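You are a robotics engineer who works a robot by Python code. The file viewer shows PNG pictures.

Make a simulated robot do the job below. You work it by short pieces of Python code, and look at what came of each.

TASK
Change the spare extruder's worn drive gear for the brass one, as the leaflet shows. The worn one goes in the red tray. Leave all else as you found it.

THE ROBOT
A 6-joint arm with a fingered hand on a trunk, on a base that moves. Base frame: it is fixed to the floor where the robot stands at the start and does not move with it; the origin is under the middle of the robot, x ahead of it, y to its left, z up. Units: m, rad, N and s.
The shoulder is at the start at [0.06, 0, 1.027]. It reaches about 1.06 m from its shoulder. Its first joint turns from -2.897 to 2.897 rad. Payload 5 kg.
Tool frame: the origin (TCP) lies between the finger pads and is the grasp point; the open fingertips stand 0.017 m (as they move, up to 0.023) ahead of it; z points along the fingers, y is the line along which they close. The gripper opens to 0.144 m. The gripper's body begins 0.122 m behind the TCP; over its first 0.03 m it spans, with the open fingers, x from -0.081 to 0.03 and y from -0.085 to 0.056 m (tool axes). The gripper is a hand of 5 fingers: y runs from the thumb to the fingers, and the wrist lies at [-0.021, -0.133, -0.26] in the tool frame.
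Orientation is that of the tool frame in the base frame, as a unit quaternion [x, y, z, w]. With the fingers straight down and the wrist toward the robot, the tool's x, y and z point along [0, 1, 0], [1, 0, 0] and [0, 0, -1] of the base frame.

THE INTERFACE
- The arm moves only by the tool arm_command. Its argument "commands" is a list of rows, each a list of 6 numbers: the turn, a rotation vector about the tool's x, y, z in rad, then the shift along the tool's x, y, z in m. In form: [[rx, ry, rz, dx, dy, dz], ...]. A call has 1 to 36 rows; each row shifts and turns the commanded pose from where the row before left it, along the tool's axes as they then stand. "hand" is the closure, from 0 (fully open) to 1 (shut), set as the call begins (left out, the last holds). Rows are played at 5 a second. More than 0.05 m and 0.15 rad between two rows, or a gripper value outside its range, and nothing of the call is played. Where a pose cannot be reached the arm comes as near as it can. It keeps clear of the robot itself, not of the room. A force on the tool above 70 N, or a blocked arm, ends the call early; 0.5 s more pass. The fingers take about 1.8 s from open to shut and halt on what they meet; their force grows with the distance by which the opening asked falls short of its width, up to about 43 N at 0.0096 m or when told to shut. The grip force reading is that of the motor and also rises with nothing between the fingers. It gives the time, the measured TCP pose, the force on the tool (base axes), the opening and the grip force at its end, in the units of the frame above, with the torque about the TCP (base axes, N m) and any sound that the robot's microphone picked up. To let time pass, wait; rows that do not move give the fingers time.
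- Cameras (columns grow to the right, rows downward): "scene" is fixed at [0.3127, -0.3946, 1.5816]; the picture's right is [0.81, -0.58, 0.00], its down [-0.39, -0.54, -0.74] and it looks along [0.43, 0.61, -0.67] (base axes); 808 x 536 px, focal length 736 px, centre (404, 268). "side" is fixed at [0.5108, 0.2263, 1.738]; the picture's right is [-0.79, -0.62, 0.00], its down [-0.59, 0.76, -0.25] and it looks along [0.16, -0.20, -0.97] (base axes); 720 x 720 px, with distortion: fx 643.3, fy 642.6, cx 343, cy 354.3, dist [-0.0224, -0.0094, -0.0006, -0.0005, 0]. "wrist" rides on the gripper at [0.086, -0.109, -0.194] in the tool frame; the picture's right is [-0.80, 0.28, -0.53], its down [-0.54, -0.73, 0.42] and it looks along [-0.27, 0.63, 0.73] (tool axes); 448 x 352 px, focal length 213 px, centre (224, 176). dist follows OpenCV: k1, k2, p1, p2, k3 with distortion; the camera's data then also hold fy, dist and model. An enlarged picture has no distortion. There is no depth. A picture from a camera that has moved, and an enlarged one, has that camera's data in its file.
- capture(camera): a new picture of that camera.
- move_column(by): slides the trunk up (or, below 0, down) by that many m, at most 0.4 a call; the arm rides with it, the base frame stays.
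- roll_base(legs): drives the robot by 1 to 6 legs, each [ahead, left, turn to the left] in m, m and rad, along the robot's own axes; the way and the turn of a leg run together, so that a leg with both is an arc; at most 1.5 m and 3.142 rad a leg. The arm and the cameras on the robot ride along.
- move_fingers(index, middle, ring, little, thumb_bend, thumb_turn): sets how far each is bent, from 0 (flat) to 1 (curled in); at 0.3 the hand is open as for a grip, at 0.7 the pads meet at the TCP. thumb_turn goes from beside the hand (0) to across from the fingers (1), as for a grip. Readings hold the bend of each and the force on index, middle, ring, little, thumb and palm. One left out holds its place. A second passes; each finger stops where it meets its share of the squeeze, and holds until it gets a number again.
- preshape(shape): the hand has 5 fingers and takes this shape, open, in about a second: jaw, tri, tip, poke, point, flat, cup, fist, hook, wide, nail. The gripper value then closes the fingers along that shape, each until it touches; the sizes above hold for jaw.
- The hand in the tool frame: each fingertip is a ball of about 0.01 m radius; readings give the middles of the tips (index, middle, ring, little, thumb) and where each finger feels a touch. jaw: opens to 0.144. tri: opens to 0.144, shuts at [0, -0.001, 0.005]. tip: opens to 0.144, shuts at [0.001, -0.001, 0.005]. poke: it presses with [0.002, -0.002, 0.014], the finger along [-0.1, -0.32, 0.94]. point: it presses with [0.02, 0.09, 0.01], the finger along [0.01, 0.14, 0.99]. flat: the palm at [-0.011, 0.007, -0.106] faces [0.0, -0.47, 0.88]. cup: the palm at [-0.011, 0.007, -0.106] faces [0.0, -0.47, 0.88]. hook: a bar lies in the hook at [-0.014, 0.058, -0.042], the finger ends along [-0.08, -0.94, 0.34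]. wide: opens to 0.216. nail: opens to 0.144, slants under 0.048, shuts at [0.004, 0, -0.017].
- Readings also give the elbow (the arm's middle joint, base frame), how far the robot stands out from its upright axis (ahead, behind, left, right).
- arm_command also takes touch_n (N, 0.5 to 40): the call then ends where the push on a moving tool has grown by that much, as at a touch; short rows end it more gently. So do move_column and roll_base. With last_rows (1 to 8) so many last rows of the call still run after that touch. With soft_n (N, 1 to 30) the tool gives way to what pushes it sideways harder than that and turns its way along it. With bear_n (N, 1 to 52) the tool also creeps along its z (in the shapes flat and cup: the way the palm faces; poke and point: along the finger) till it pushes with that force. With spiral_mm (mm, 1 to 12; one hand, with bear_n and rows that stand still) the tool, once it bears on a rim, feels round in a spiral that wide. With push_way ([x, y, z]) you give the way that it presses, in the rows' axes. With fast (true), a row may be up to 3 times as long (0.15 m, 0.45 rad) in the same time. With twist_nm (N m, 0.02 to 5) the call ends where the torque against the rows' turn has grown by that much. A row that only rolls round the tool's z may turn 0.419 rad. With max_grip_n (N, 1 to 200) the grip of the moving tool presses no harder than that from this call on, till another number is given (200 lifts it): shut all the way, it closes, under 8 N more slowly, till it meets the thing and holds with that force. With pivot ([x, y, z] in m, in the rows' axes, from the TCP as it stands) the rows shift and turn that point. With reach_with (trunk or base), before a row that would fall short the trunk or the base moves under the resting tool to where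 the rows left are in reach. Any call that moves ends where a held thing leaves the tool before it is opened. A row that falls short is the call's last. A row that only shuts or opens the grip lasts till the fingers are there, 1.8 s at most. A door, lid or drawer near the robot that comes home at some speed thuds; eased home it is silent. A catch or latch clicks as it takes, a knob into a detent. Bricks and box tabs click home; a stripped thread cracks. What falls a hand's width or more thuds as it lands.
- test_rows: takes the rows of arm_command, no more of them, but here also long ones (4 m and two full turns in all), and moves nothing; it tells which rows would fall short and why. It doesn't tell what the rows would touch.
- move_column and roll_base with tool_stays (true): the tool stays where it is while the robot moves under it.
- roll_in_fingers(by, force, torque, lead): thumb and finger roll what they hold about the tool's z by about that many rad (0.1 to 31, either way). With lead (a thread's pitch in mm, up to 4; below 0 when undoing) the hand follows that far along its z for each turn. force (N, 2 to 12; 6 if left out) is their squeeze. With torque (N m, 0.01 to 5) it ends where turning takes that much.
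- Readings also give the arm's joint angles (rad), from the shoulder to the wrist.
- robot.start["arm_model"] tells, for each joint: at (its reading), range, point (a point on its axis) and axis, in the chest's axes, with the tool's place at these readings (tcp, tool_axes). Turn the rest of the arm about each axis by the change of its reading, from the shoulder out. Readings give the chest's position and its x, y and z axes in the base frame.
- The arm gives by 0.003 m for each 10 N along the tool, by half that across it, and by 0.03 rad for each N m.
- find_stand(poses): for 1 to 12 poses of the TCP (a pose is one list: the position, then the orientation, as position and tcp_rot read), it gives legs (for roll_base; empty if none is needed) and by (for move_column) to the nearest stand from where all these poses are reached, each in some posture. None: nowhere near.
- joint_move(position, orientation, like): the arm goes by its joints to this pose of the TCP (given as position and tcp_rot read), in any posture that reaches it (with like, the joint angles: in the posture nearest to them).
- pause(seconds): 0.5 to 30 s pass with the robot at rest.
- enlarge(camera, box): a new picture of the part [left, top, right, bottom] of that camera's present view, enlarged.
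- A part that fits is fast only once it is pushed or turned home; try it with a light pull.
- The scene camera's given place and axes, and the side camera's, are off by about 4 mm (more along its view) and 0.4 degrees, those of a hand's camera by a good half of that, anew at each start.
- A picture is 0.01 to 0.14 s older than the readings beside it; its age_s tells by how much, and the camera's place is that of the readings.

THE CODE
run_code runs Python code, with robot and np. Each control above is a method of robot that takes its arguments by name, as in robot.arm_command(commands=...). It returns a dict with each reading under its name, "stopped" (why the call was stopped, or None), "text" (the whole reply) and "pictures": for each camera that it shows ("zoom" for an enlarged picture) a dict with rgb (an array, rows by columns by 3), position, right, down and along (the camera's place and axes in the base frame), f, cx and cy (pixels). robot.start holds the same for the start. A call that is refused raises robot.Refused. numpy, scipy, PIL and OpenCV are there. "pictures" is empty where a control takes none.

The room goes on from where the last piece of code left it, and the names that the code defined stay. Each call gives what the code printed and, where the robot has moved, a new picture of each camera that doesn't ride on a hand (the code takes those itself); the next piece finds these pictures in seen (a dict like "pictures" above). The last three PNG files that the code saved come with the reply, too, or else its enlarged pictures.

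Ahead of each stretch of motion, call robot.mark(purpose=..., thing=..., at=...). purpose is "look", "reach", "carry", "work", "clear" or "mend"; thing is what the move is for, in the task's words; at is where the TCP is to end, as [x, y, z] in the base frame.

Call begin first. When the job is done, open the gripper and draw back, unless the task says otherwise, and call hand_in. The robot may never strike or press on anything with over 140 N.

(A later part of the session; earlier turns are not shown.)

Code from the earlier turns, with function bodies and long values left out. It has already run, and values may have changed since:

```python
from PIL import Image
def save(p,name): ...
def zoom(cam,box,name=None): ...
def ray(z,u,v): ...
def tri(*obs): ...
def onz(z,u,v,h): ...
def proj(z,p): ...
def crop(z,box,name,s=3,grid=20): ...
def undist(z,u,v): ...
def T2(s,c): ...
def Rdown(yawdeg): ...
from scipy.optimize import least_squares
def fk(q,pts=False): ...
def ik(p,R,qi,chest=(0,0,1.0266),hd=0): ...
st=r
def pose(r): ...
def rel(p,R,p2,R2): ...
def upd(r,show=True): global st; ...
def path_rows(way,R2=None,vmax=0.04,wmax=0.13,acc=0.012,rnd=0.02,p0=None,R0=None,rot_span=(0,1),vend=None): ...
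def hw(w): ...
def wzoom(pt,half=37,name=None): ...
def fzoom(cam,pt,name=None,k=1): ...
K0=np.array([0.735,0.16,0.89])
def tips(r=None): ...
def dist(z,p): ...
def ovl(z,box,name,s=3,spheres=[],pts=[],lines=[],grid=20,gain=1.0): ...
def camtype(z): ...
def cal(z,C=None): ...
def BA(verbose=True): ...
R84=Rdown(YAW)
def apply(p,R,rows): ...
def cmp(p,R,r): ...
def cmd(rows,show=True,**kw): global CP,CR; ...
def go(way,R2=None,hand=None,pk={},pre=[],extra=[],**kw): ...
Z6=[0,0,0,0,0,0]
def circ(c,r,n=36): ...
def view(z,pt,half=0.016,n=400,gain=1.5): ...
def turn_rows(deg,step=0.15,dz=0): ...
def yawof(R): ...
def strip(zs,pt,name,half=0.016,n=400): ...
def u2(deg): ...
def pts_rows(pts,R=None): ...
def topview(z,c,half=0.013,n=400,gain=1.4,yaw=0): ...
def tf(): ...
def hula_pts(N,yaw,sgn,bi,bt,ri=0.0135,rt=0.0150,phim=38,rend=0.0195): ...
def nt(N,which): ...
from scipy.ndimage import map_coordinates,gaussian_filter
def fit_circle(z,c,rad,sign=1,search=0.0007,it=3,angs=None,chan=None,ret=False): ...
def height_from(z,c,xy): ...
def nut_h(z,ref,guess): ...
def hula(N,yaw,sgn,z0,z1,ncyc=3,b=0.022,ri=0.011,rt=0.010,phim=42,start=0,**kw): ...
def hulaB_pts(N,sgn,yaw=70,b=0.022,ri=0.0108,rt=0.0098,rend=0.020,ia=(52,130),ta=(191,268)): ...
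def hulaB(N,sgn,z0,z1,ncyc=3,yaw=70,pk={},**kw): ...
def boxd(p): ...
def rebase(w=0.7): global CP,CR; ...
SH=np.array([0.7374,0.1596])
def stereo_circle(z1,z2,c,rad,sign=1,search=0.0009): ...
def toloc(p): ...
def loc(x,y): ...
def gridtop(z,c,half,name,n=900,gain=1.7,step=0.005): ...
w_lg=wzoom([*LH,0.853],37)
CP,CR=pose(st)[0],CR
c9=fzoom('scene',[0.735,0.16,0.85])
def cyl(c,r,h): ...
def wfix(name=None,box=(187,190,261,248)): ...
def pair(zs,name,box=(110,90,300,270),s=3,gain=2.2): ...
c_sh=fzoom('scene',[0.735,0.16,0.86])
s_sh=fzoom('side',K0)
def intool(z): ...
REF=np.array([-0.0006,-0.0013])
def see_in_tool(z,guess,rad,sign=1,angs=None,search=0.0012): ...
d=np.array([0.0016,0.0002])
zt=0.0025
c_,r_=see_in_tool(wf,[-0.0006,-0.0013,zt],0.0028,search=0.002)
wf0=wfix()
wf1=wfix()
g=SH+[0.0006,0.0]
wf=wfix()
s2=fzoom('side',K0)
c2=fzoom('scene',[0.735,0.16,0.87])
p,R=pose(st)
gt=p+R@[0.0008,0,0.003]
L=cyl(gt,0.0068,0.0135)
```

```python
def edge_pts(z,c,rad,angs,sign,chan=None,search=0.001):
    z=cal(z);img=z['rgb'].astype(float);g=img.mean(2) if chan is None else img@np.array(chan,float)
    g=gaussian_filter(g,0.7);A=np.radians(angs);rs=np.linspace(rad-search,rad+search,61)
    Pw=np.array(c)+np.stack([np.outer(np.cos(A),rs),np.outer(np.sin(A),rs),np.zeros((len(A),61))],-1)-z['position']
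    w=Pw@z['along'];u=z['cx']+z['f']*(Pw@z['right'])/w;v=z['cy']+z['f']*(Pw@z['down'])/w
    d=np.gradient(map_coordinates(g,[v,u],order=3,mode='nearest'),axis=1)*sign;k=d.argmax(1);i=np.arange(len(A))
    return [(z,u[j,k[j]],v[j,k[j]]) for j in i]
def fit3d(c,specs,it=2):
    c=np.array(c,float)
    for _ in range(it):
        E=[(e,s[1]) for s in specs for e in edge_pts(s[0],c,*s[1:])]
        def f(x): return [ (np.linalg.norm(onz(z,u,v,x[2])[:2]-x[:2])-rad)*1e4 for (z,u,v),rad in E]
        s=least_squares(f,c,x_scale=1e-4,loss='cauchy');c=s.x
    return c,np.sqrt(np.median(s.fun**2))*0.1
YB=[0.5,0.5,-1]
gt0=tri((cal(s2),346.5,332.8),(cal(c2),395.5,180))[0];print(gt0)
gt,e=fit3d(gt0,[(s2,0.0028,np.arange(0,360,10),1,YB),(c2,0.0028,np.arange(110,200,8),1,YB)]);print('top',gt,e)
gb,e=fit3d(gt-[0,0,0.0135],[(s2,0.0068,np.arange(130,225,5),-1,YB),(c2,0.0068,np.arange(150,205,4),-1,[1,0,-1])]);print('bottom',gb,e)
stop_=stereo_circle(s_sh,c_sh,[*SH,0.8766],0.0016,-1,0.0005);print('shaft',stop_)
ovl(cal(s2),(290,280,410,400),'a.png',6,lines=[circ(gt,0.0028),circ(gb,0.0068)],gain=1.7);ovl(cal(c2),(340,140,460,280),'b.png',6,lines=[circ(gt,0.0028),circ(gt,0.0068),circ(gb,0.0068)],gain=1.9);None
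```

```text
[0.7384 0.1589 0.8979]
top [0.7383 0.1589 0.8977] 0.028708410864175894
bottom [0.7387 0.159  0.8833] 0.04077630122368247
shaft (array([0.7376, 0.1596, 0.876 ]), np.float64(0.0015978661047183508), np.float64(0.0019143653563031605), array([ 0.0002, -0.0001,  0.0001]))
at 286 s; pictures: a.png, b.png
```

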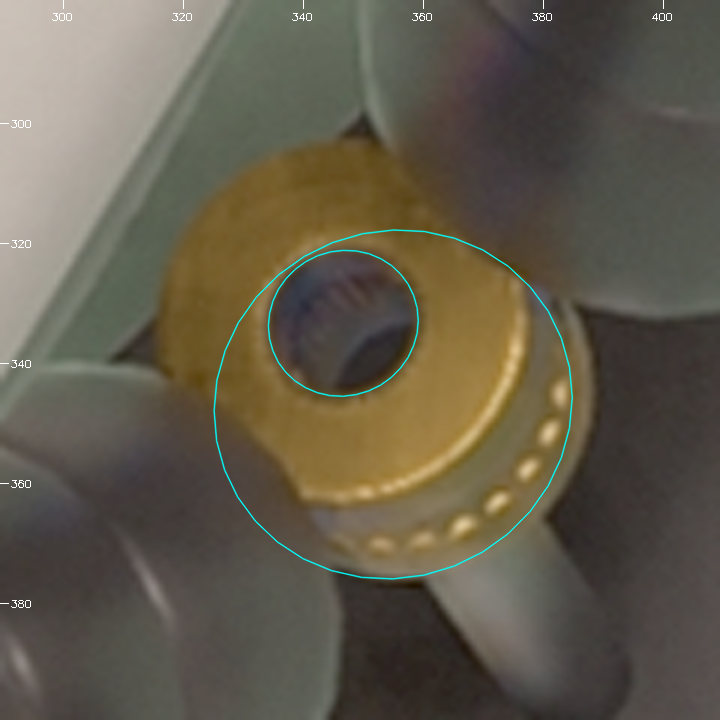

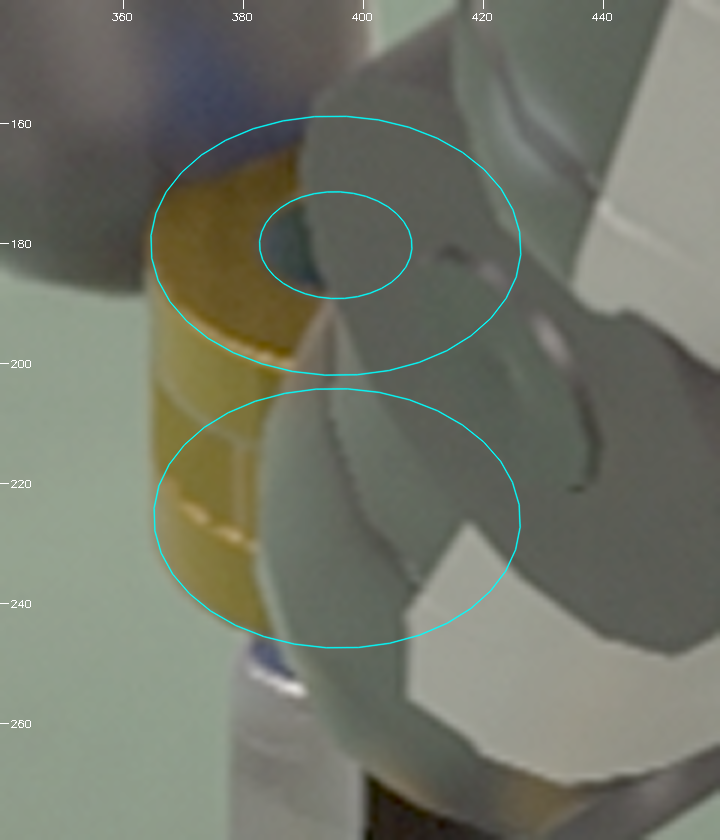

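```python
SH=np.array([0.7375,0.1596])
def gear_meas(guess):
    s_=fzoom('side',K0);c_=fzoom('scene',[0.735,0.16,0.87])
    g,r_=fit_circle(s_,guess,0.0028,1,0.0015,chan=YB)
    g,e=fit3d(g,[(s_,0.0028,np.arange(0,360,10),1,YB),(c_,0.0028,np.arange(110,200,8),1,YB,0.0015)],it=3)
    return g,e,s_,c_
p0=pose(st)[0]
d=SH-gt[:2]+[0.0001,0.0002]
cmd(pts_rows([CP+[*(d*0.6),-0.002],CP+[*d,-0.004],CP+[*d,-0.005]]))
gt,e,s2,c2=gear_meas(gt+pose(st)[0]-p0);print(gt,e,gt[:2]-SH)
ovl(cal(s2),(290,280,410,400),'a.png',6,lines=[circ(gt,0.0028),circ(gt-[0,0,0.014],0.007)],gain=1.7);ovl(cal(c2),(340,150,460,290),'b.png',6,lines=[circ(gt,0.0028),circ(gt,0.007),circ(gt-[0,0,0.014],0.007)],gain=1.9);None
```

```text
t=287.2 p=[0.7389 0.1583 0.8936] yaw=83.8 z_ax=[ 0.0019 -0.0021 -1.    ] F=[-0.6, -0.2, 0.9] T=[0.01, -0.05, 0.0] w=0.0187 ff=6.2 fs=[2.5, 0.0, 0.0, 0.1, 2.5, 0.0] stop=None
   index [0.0011 0.0154 0.0038] thumb [ 0.0013 -0.0159  0.0029]
   > touch: [[0.001, 0.0063, 0.0044], -, -, -, [0.0006, -0.0067, 0.0041]]
   > joints allow a turn about the tool's z of: [3.665, -0.698]
  meas-cmd [ 0.0009 -0.0022 -0.0005] [-0.0018 -0.0023 -0.0013]
[0.7377 0.1584 0.8923] 0.02870115963436264 [ 0.0002 -0.0012]
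at 287 s; pictures: scene, side, a.png, b.png
```

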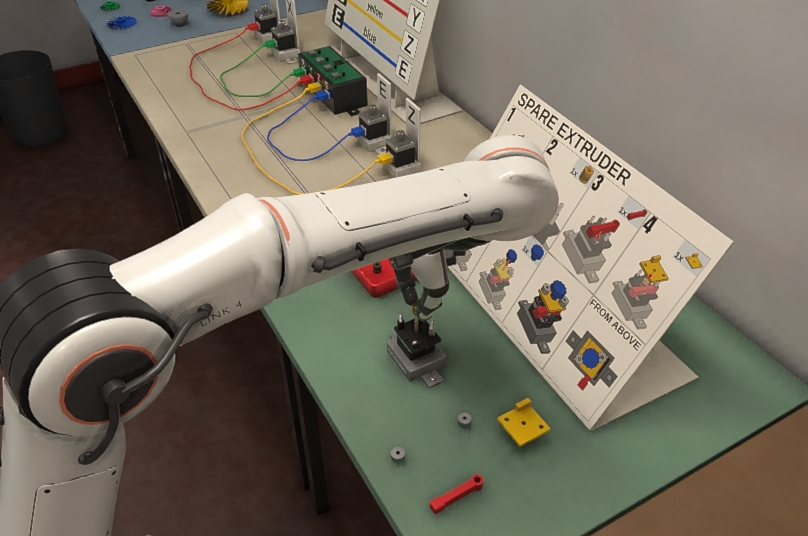

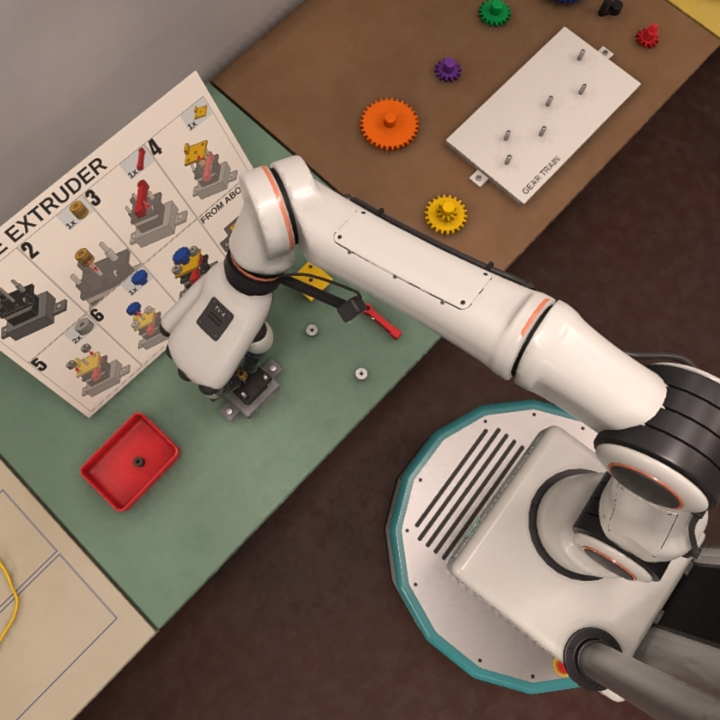

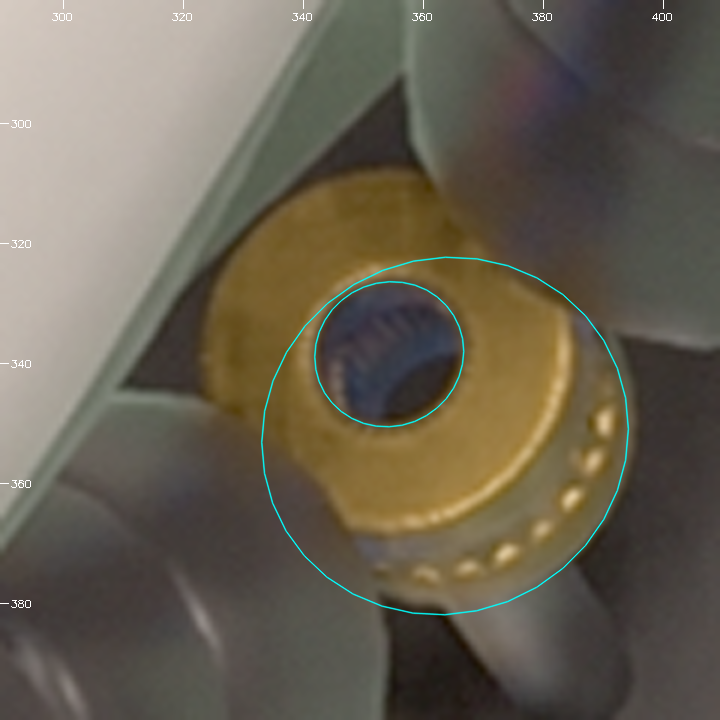

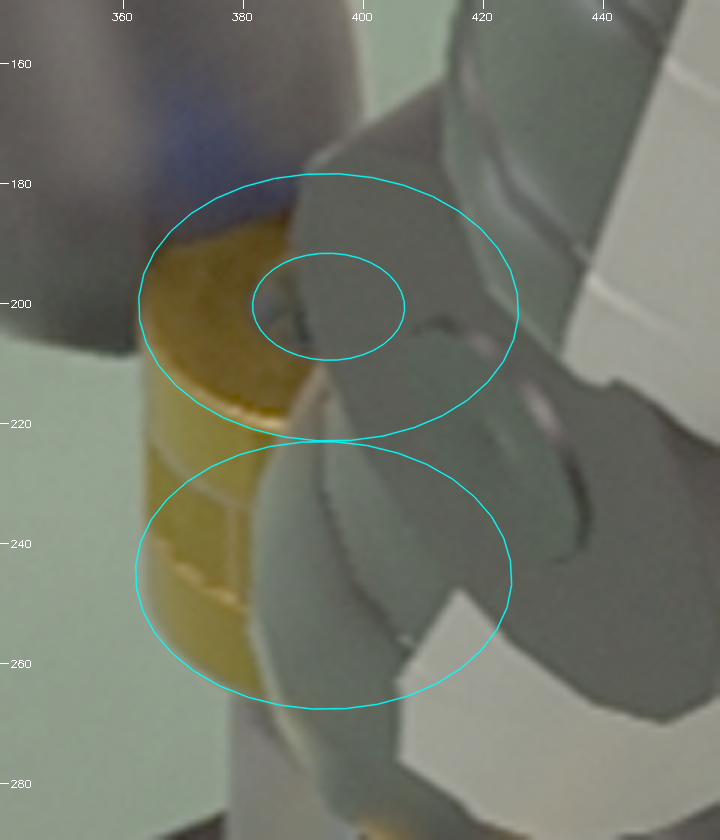

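```python
p0=pose(st)[0]
cmd(pts_rows([CP+[0,0.0016,-0.0003]]))
gt,e,s2,c2=gear_meas(gt+[0,0.001,0]);print(gt,e,gt[:2]-SH)
```

```text
t=287.9 p=[0.7379 0.1608 0.8938] yaw=83.7 z_ax=[-0.0001 -0.002  -1.    ] F=[0.7, 0.7, 0.0] T=[-0.02, 0.01, 0.0] w=0.0187 ff=6.3 fs=[2.4, 0.0, 0.1, 0.0, 2.5, 0.1] stop=None
   index [0.0011 0.0154 0.0038] thumb [ 0.0013 -0.0159  0.0029]
   > touch: [[0.0009, 0.007, 0.0033], -, -, -, [0.0006, -0.0068, 0.0027]]
   > joints allow a turn about the tool's z of: [3.665, -0.698]
  meas-cmd [-0.0001 -0.0013 -0.    ] [-0.0017 -0.0003 -0.0034]
[0.7374 0.1601 0.8915] 0.03248196932049242 [-0.0001  0.0005]
at 288 s; pictures: scene, side, 383_zoom.png, 384_zoom.png
```

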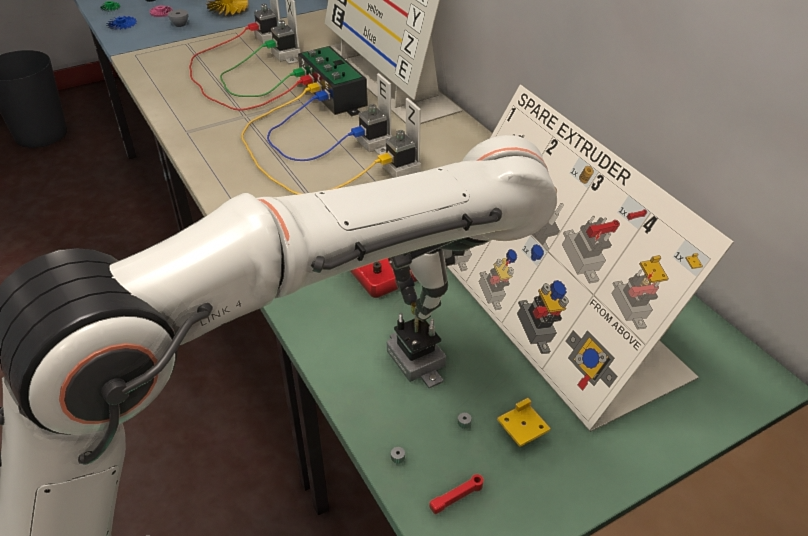

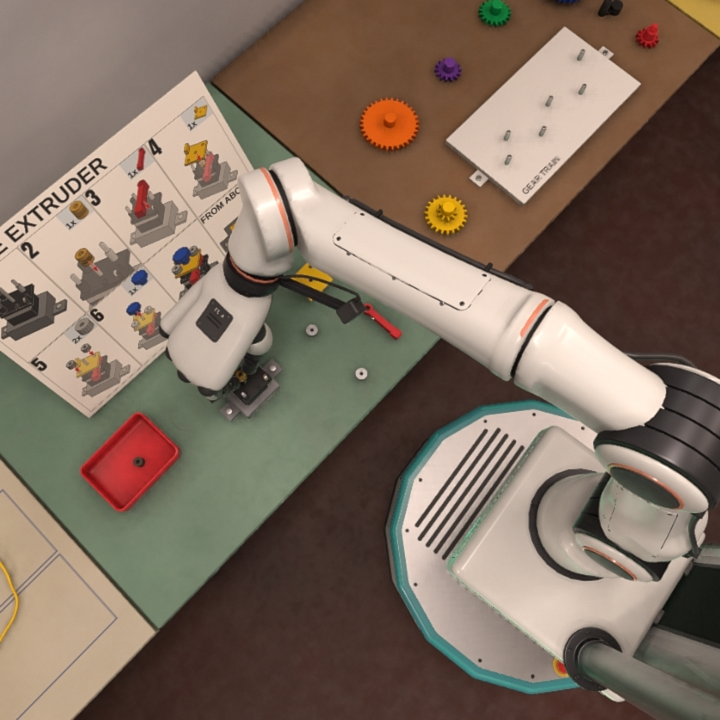

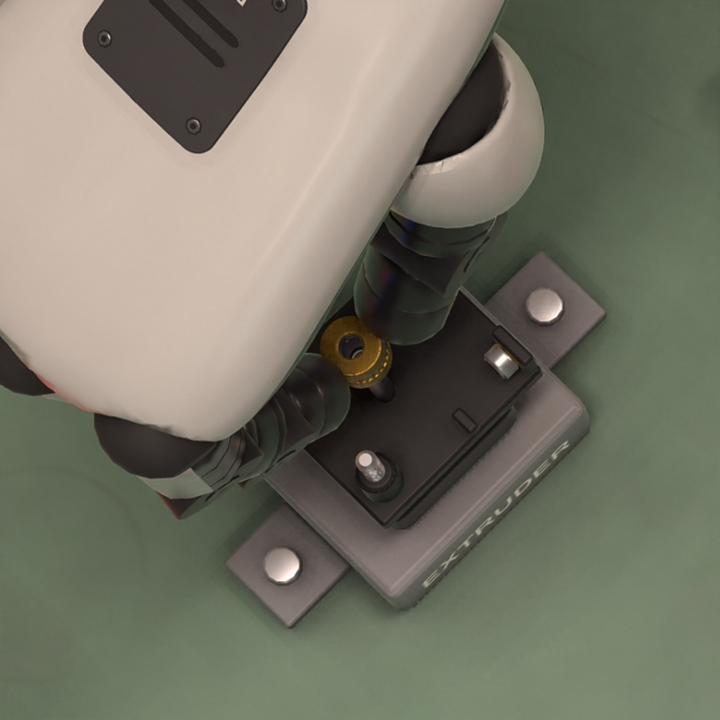

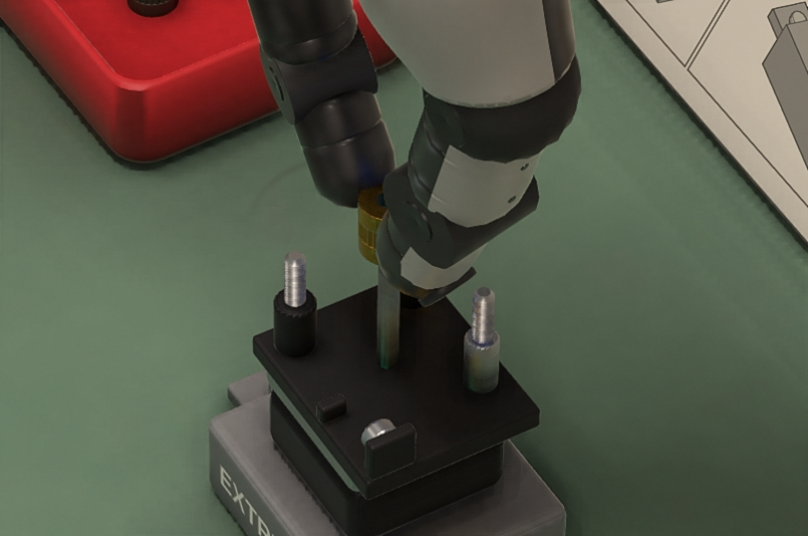

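```python
p0=pose(st)[0]
cmd([[0,0,0,0,0,d] for d in (0.001,0.001,0.001,0.001,0.0015,0.002,0.0025,0.003,0.003)],touch_n=2.5)
gt,e,s2,c2=gear_meas(gt+pose(st)[0]-p0);print(gt,e,gt[:2]-SH)
wf=wfix()
ovl(cal(s2),(240,240,500,500),'a.png',3,gain=1.7);ovl(cal(c2),(260,130,540,410),'b.png',3,gain=1.9);ovl(wf,(60,90,300,300),'c.png',3,gain=1.8);None
```

```text
t=290.0 p=[0.7381 0.1604 0.878 ] yaw=83.8 z_ax=[-0.0001 -0.002  -1.    ] F=[-0.2, -1.1, -0.4] T=[0.05, -0.03, 0.03] w=0.0189 ff=6.1 fs=[2.0, 0.0, 0.0, 0.1, 2.6, 0.1] stop=None
   index [0.0011 0.0154 0.0038] thumb [-0.0003 -0.0156  0.0031]
   > touch: [[0.0004, 0.0059, 0.004], -, -, -, [0.001, -0.0068, 0.0026]]
   > joints allow a turn about the tool's z of: [3.665, -0.873]
  meas-cmd [ 0.0001 -0.0016  0.0001] [-0.0017 -0.0003 -0.0013]
[0.7383 0.1599 0.8755] 0.0325783038237033 [0.0008 0.0003]
at 290 s; pictures: scene, side, a.png, b.png, c.png
```

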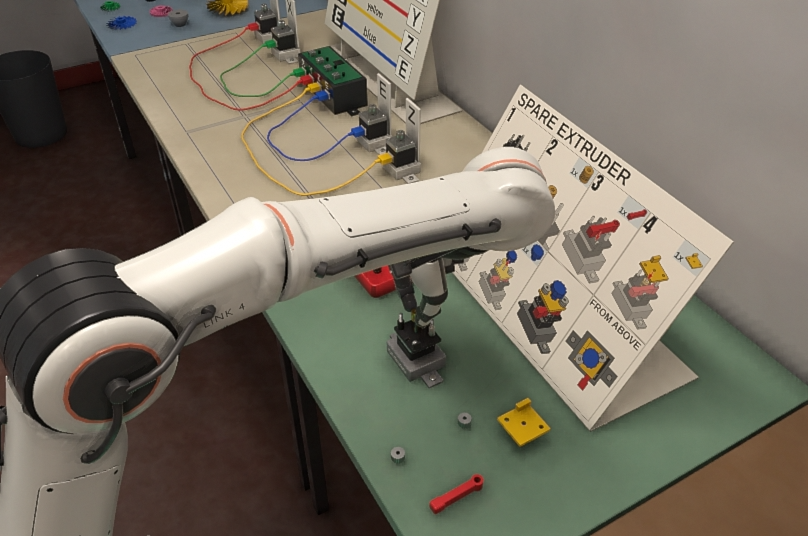

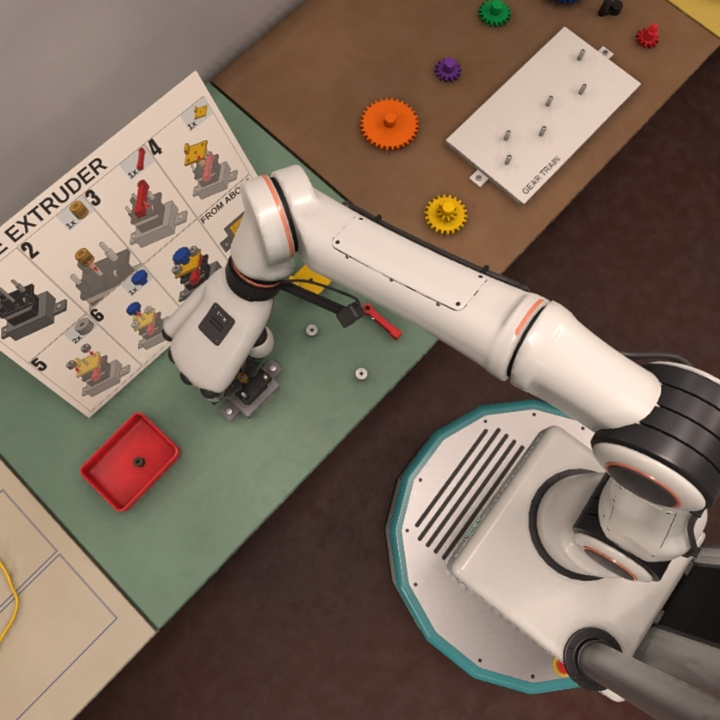

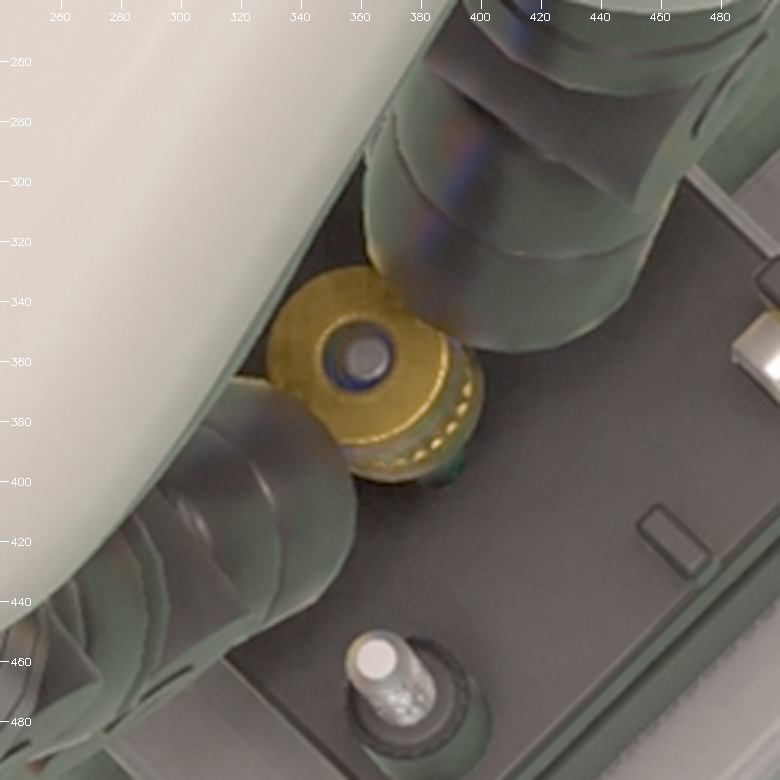

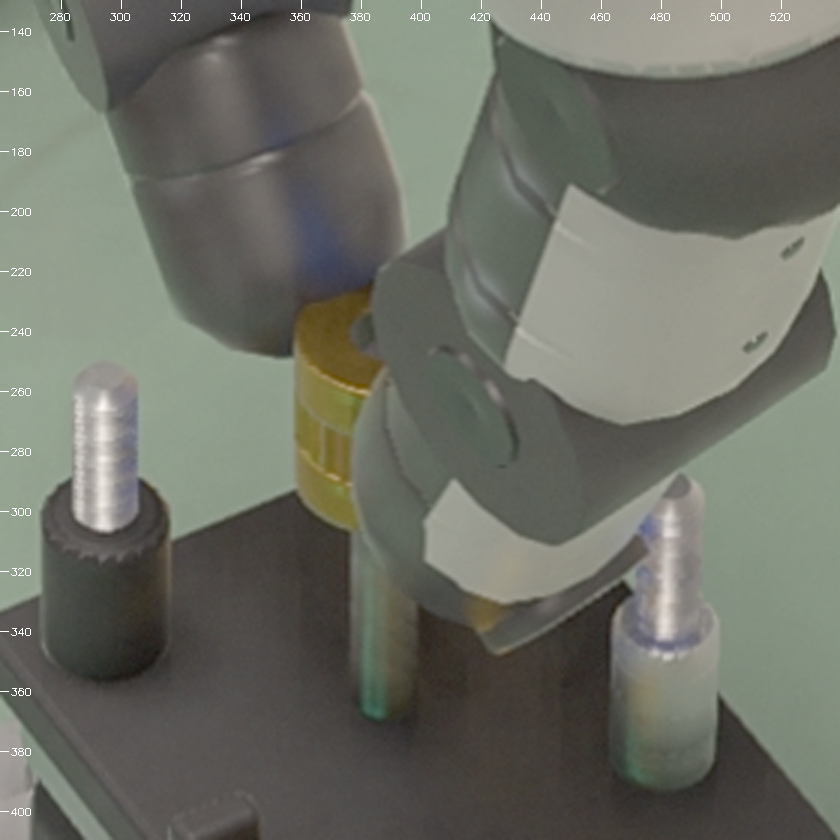

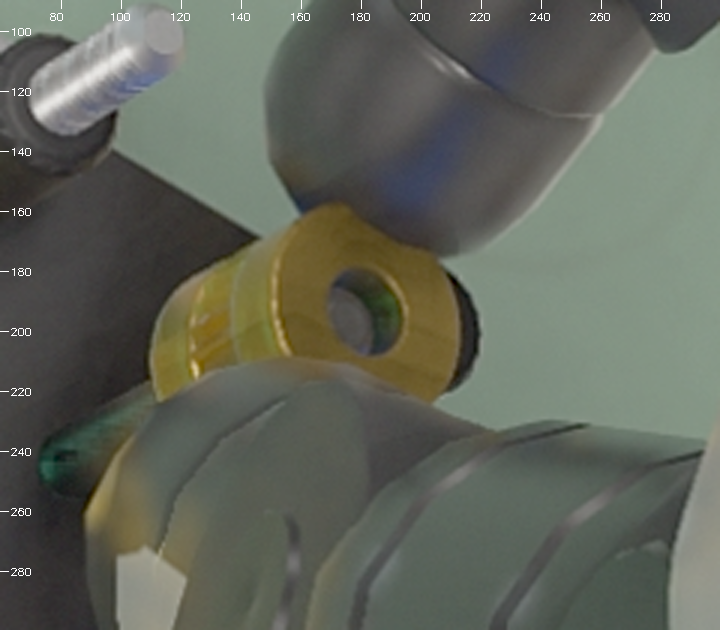

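```python
p0=pose(st)[0]
cmd([[0,0,0,0,0,d] for d in (0.003,0.004,0.004,0.004,0.003,0.002,0.001,0.001,0.001,0.001,0.001,0.001)],touch_n=5)
gt,e,s2,c2=gear_meas(gt+pose(st)[0]-p0);print(gt,e,gt[:2]-SH)
wf=wfix()
ovl(cal(s2),(240,240,500,500),'a.png',3,gain=1.7);ovl(cal(c2),(260,180,540,460),'b.png',3,gain=1.9);ovl(wf,(60,90,300,300),'c.png',3,gain=1.8);None
```

```text
t=292.6 p=[0.738  0.1615 0.8553] yaw=83.7 z_ax=[ 0.002  -0.0001 -1.    ] F=[0.1, -2.2, 4.5] T=[0.01, -0.03, -0.05] w=0.0195 ff=5.8 fs=[4.5, 0.0, 0.1, 0.0, 4.2, 0.0] stop=None
   index [0.0008 0.0141 0.0037] thumb [ 0.0005 -0.0176  0.0029]
   > touch: [[0.0035, 0.011, 0.0103], -, -, -, [0.0024, -0.0112, 0.0071]]
   > joints allow a turn about the tool's z of: [1.047, -0.873]
  meas-cmd [-0.     -0.0005  0.0034] [ 0.0002 -0.0024 -0.0034]
[0.7377 0.1601 0.8531] 0.15291203976457154 [0.0002 0.0005]
at 293 s; pictures: scene, side, a.png, b.png, c.png
```

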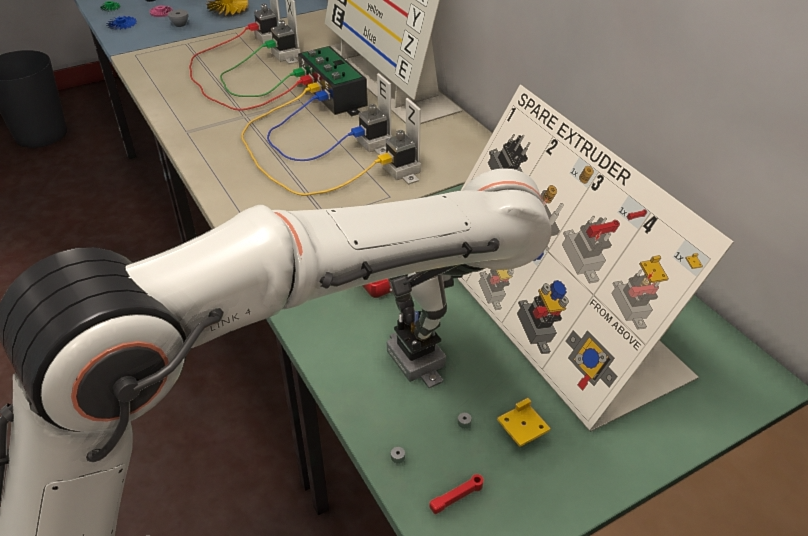

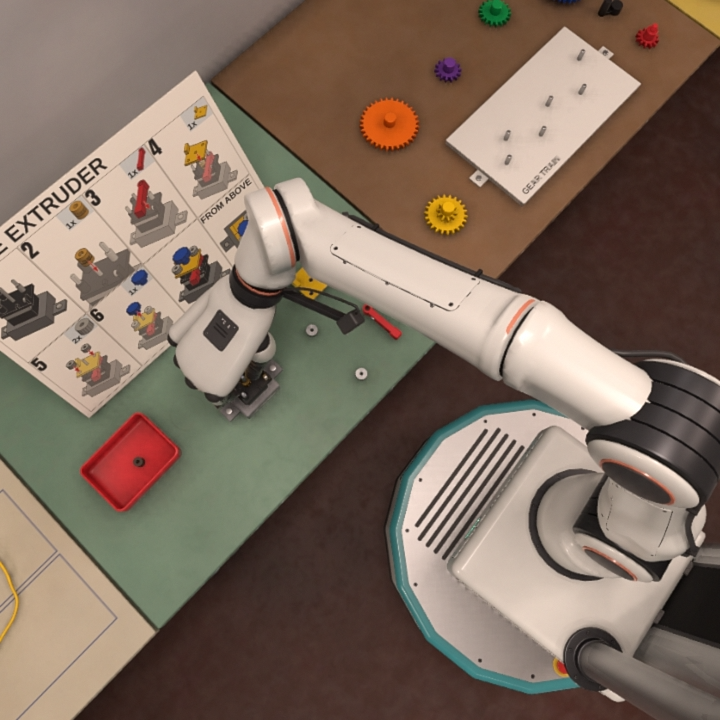

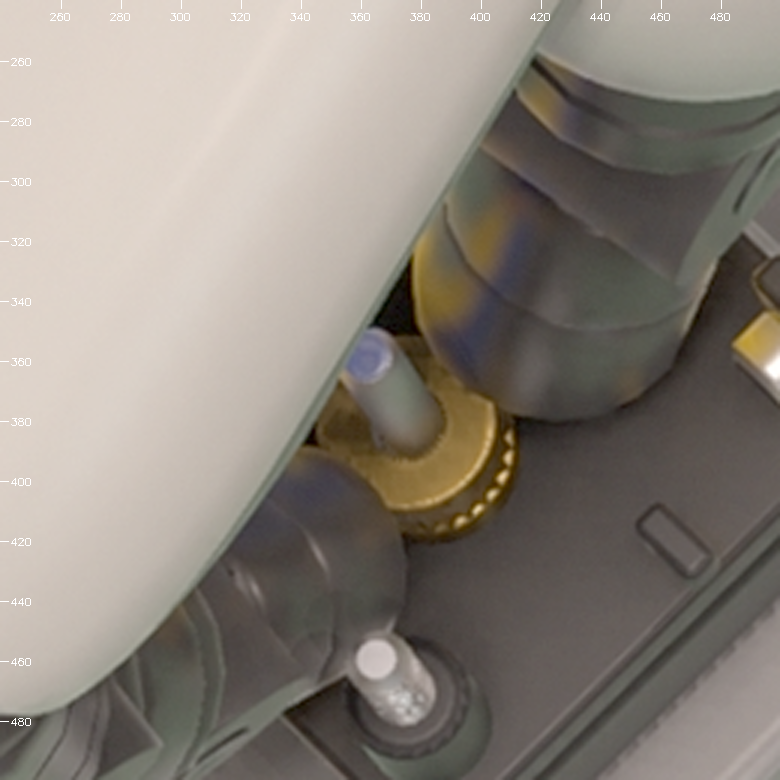

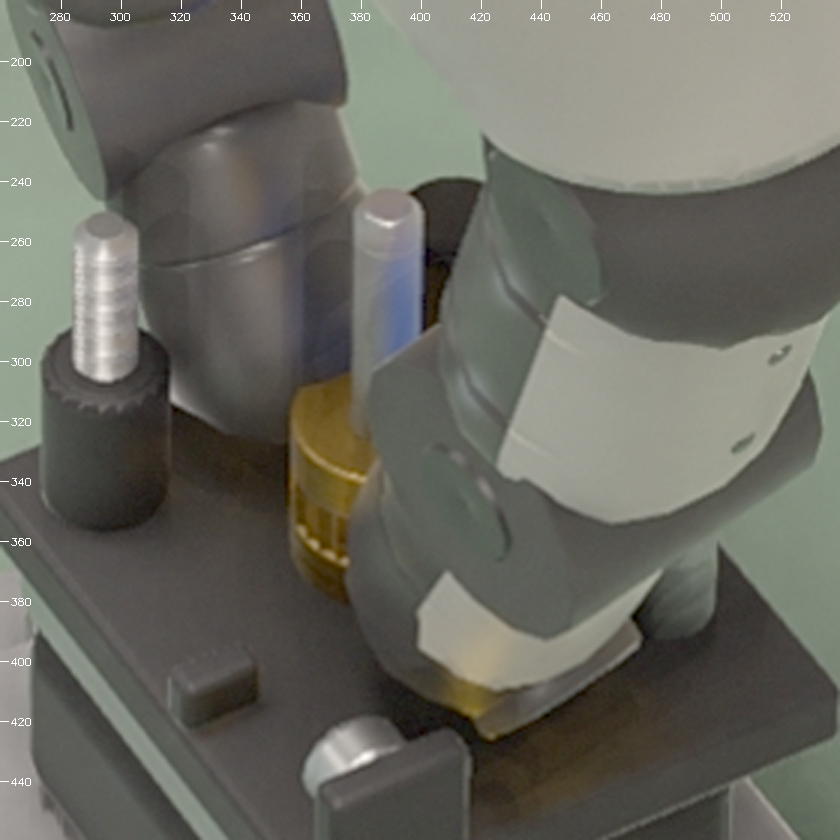

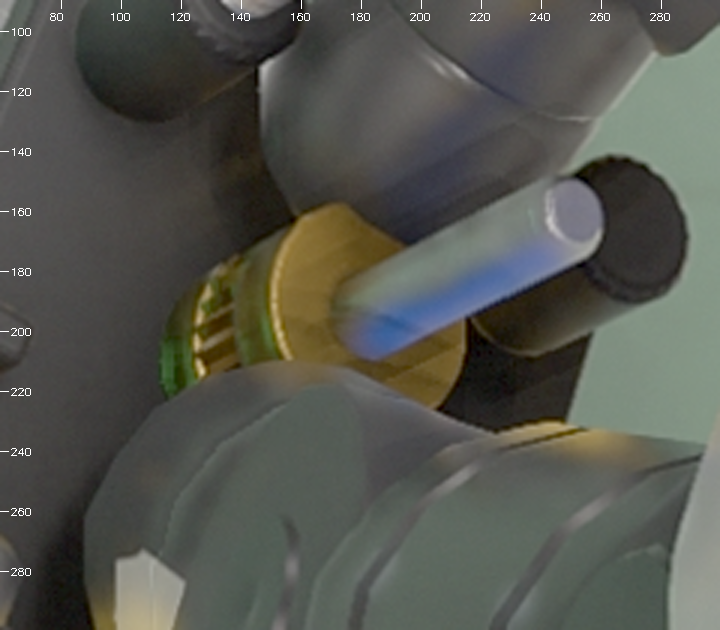

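```python
robot.mark(purpose='clear',thing='brass gear on the shaft',at=[*SH,0.905])
cmd([[0,0,0,0,0,-0.0035],Z6,Z6,Z6,Z6],hand=hw(0.022));rebase(0.7)
go([[CP[0],CP[1],0.905]],pk=dict(acc=0.005,vmax=0.012));rebase(0.6)
s2=fzoom('side',K0);c2=fzoom('scene',[0.735,0.16,0.85])
Image.fromarray(np.hstack([view(c9,[*SH,0.850],0.014,450,2.0),view(c2,[*SH,0.850],0.014,450,2.0),view(s2,[*SH,0.850],0.014,450,2.0)])).save('a.png')
print(stereo_circle(s2,c2,[*SH,0.8535],0.0068,-1))
s_l=fzoom('side',[0.65,-0.046,0.79],'b.png');c_l=fzoom('scene',[0.65,-0.046,0.79],'c.png')
```

```text
t=293.7 p=[0.7387 0.1624 0.8557] yaw=83.7 z_ax=[-0.0001 -0.002  -1.    ] F=[0.2, -0.1, -0.6] T=[-0.02, -0.04, 0.0] w=0.0209 ff=0.1 fs=[0.4, 0.0, 0.0, 0.1, 0.2, 0.1] stop=None
   index [0.0024 0.0165 0.0045] thumb [ 0.0007 -0.018   0.0024]
   > mean force: [0.18, -0.41, -0.33]
   > touch: [[0.0056, 0.0098, 0.005], -, -, -, -]
   > joints allow a turn about the tool's z of: [1.047, -0.873]
  meas-cmd [0.0007 0.0004 0.0003] [-0.0017 -0.0003 -0.0034]
t=295.3 p=[0.7376 0.1614 0.9046] yaw=83.7 z_ax=[ 0.0019 -0.0021 -1.    ] F=[0.1, -0.4, 0.9] T=[-0.01, 0.01, 0.01] w=0.024 ff=0.1 fs=[0.0, 0.1, 0.0, 0.0, 0.0, 0.1] stop=None
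   index [0.0006 0.0214 0.006 ] thumb [-0.0001 -0.0222  0.0042]
   > joints allow a turn about the tool's z of: [3.491, -0.698]
  meas-cmd [-0.0009 -0.0009 -0.0004] [-0.0014 -0.0022 -0.0025]
(array([0.7374, 0.1596, 0.8535]), np.float64(0.006954853851006329), np.float64(0.007052602739331549), array([-0.,  0., -0.]))
at 295 s; pictures: scene, side, a.png, b.png, c.png
```

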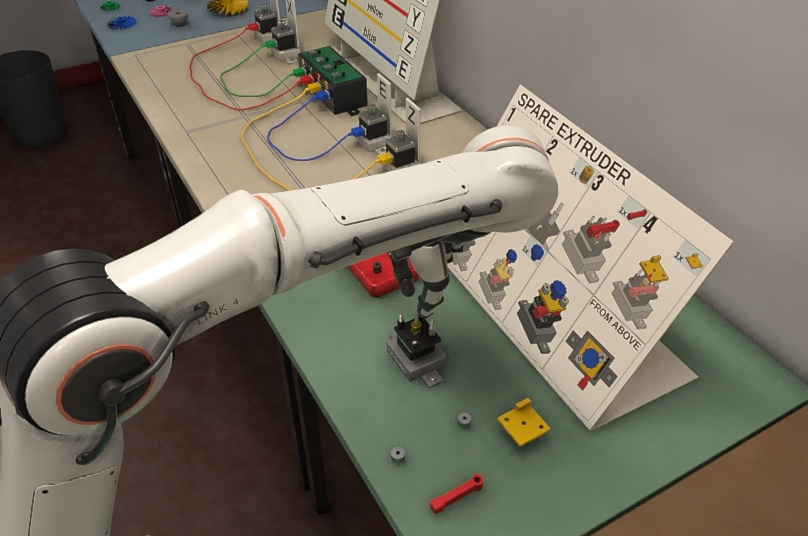

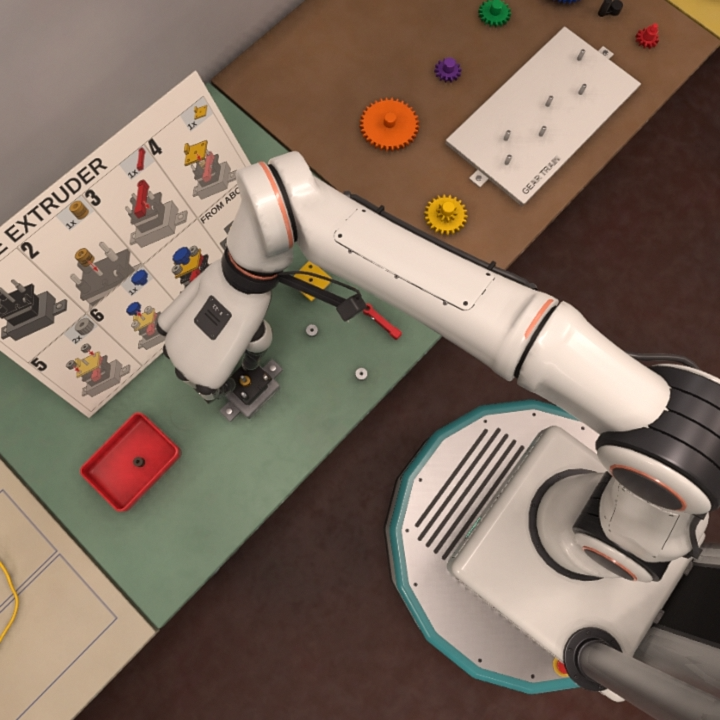

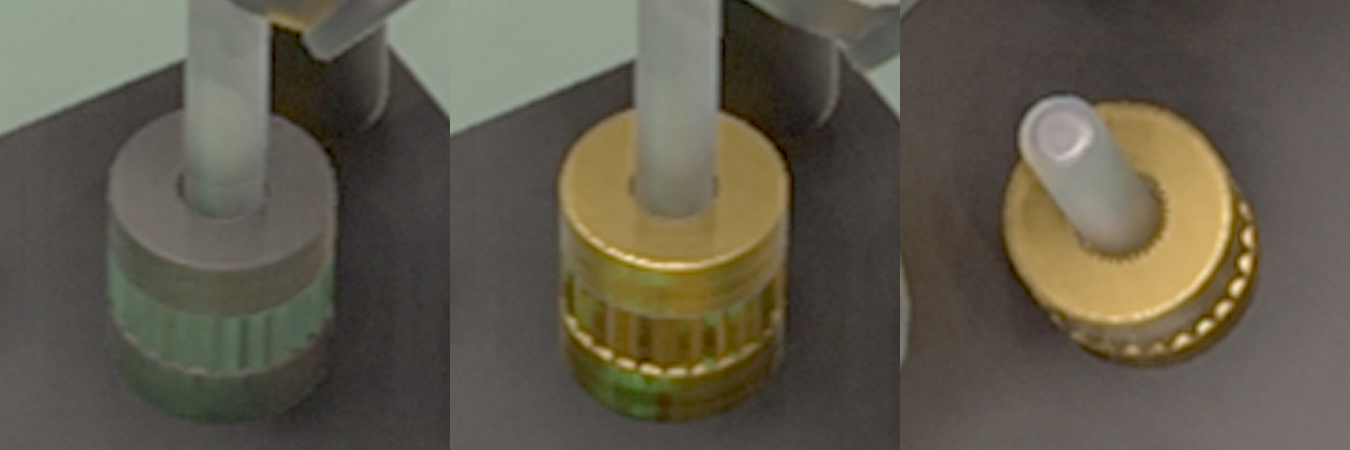

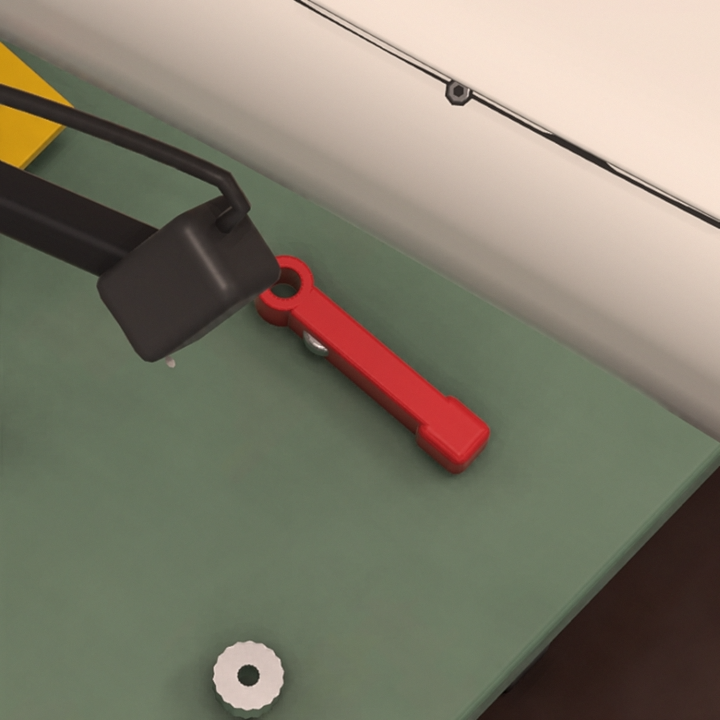

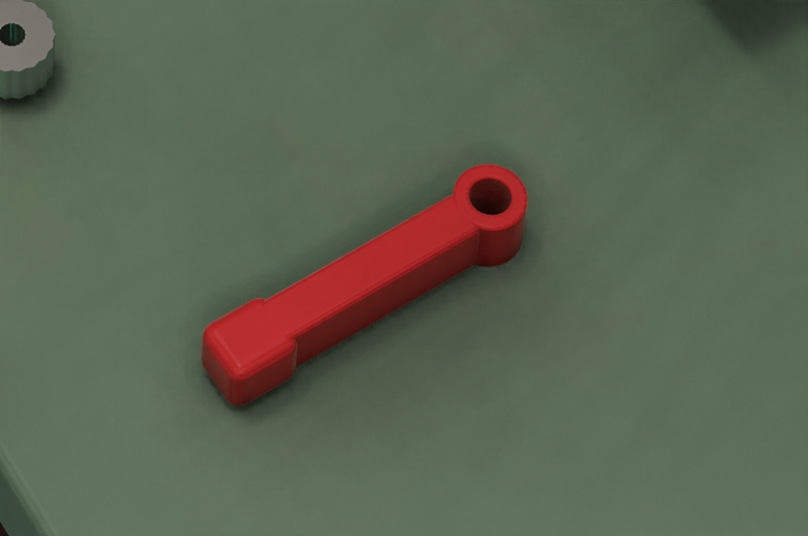

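```python
RD=[1,-0.5,-0.5]
hb0=tri((cal(s_l),286,282),(cal(c_l),490,196))[0]
hb,e=fit3d(hb0,[(s_l,0.0043,np.r_[150:360:10],1,RD),(c_l,0.0043,np.arange(0,360,10),1,RD)]);print(hb0,hb,e,fit_circle(c_l,hb,0.0043,chan=RD))
he=tri((cal(s_l),475,445),(cal(c_l),221,354))[0];print(he)
gridtop(s_l,[0.648,-0.046,hb[2]],0.045,'a.png',step=1);gridtop(c_l,[0.648,-0.046,hb[2]],0.045,'b.png',step=1)
d=hb-he;print(np.degrees(np.arctan2(d[1],d[0])),np.linalg.norm(d))
```

```text
[ 0.6756 -0.049   0.7965] [ 0.6759 -0.0487  0.7958] 0.10375199522094734 (array([ 0.6758, -0.0487,  0.7958]), np.float64(0.004188241071163717))
[ 0.6112 -0.0443  0.7946]
-3.9166688211709637 0.064876972006541
at 295 s; pictures: a.png, b.png
```

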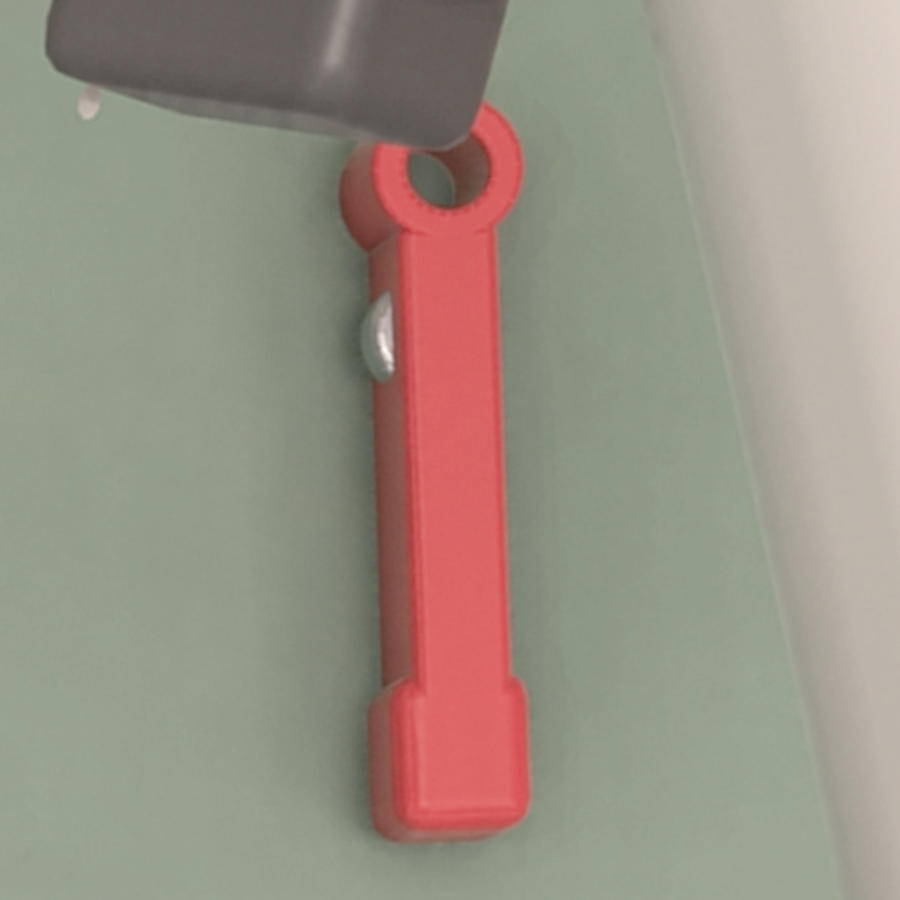

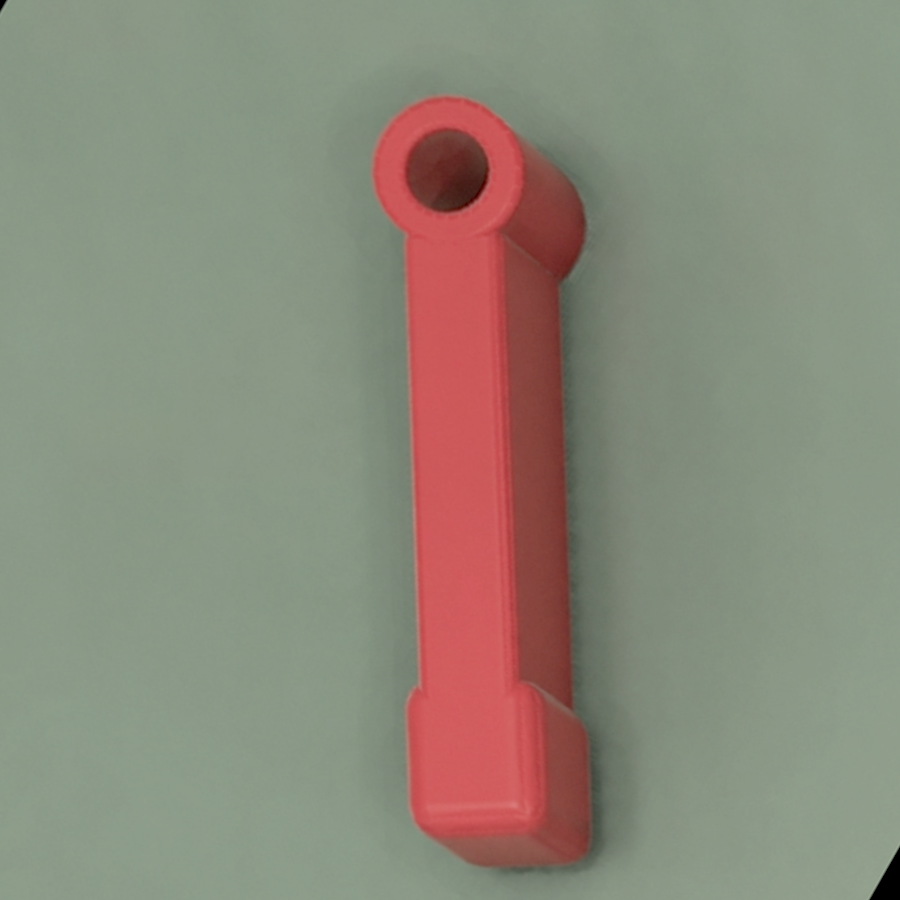

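```python
LP=np.array([0.6186,-0.0446]);RL=Rdown(85.9)
robot.mark(purpose='reach',thing='red lever',at=[*LP,0.798])
g=LP+[0.0012,0.0003]
go([[0.69,0.08,0.915],[*g,0.875],[*g,0.811]],RL,hand=hw(0.027),pk=dict(rnd=[0.04,0.04],vend=0.007));rebase(0.4)
pm=pose(st)[0];d=(LP+[0.0005,0]-pm[:2])*0.7;print(d)
cmd(pts_rows([CP+[*(d*0.5),-0.003],CP+[*d,-0.006],CP+[*d,-0.009]]+[CP+[*d,-0.009-0.0015*k] for k in range(1,7)]),touch_n=3)
wf=wfix();Image.fromarray(np.hstack([ovl(wf,(60,60,330,330),None,2,gain=1.8),ovl(w_lg,(100,40,370,310),None,2,gain=1.8)])).save('a.png')
```

```text
t=297.8 p=[ 0.6206 -0.0453  0.8105] yaw=86.1 z_ax=[ 0.0023  0.0079 -1.    ] F=[0.3, 0.4, 0.5] T=[0.01, -0.01, -0.01] w=0.0282 ff=0.0 fs=[0.0, 0.1, 0.1, 0.1, 0.0, 0.0] stop=None
   index [-0.0005  0.0229  0.0046] thumb [-0.0002 -0.0249  0.0043]
   > joints allow a turn about the tool's z of: [1.396, -0.349]
  meas-cmd [ 0.0008 -0.001  -0.0005] [ 0.0079 -0.0023  0.0035]
[-0.0011  0.0005]
t=299.9 p=[ 0.6199 -0.0451  0.7975] yaw=85.9 z_ax=[ 0.0021  0.0039 -1.    ] F=[-0.2, -0.8, 2.0] T=[-0.01, 0.01, -0.02] w=0.0284 ff=0.0 fs=[0.6, 0.0, 0.0, 0.0, 0.9, 0.0] stop=stopped in row 8: the force on the tool changed by as much as was asked; the commanded pose now lies on the row's line, as far along as the tool got
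   index [-0.0005  0.0229  0.0046] thumb [-0.0002 -0.0249  0.0043]
   > touch: [[0.0044, 0.0244, 0.0185], -, -, -, [0.0052, -0.0297, 0.017]]
   > joints allow a turn about the tool's z of: [1.396, -0.349]
   > stopped in row 8: the force on the tool changed by as much as was asked; the commanded pose now lies on the row's line, as far along as the tool got
  meas-cmd [ 0.0008 -0.0009  0.    ] [ 0.0028 -0.0018 -0.001 ]
at 300 s; pictures: scene, side, a.png
```

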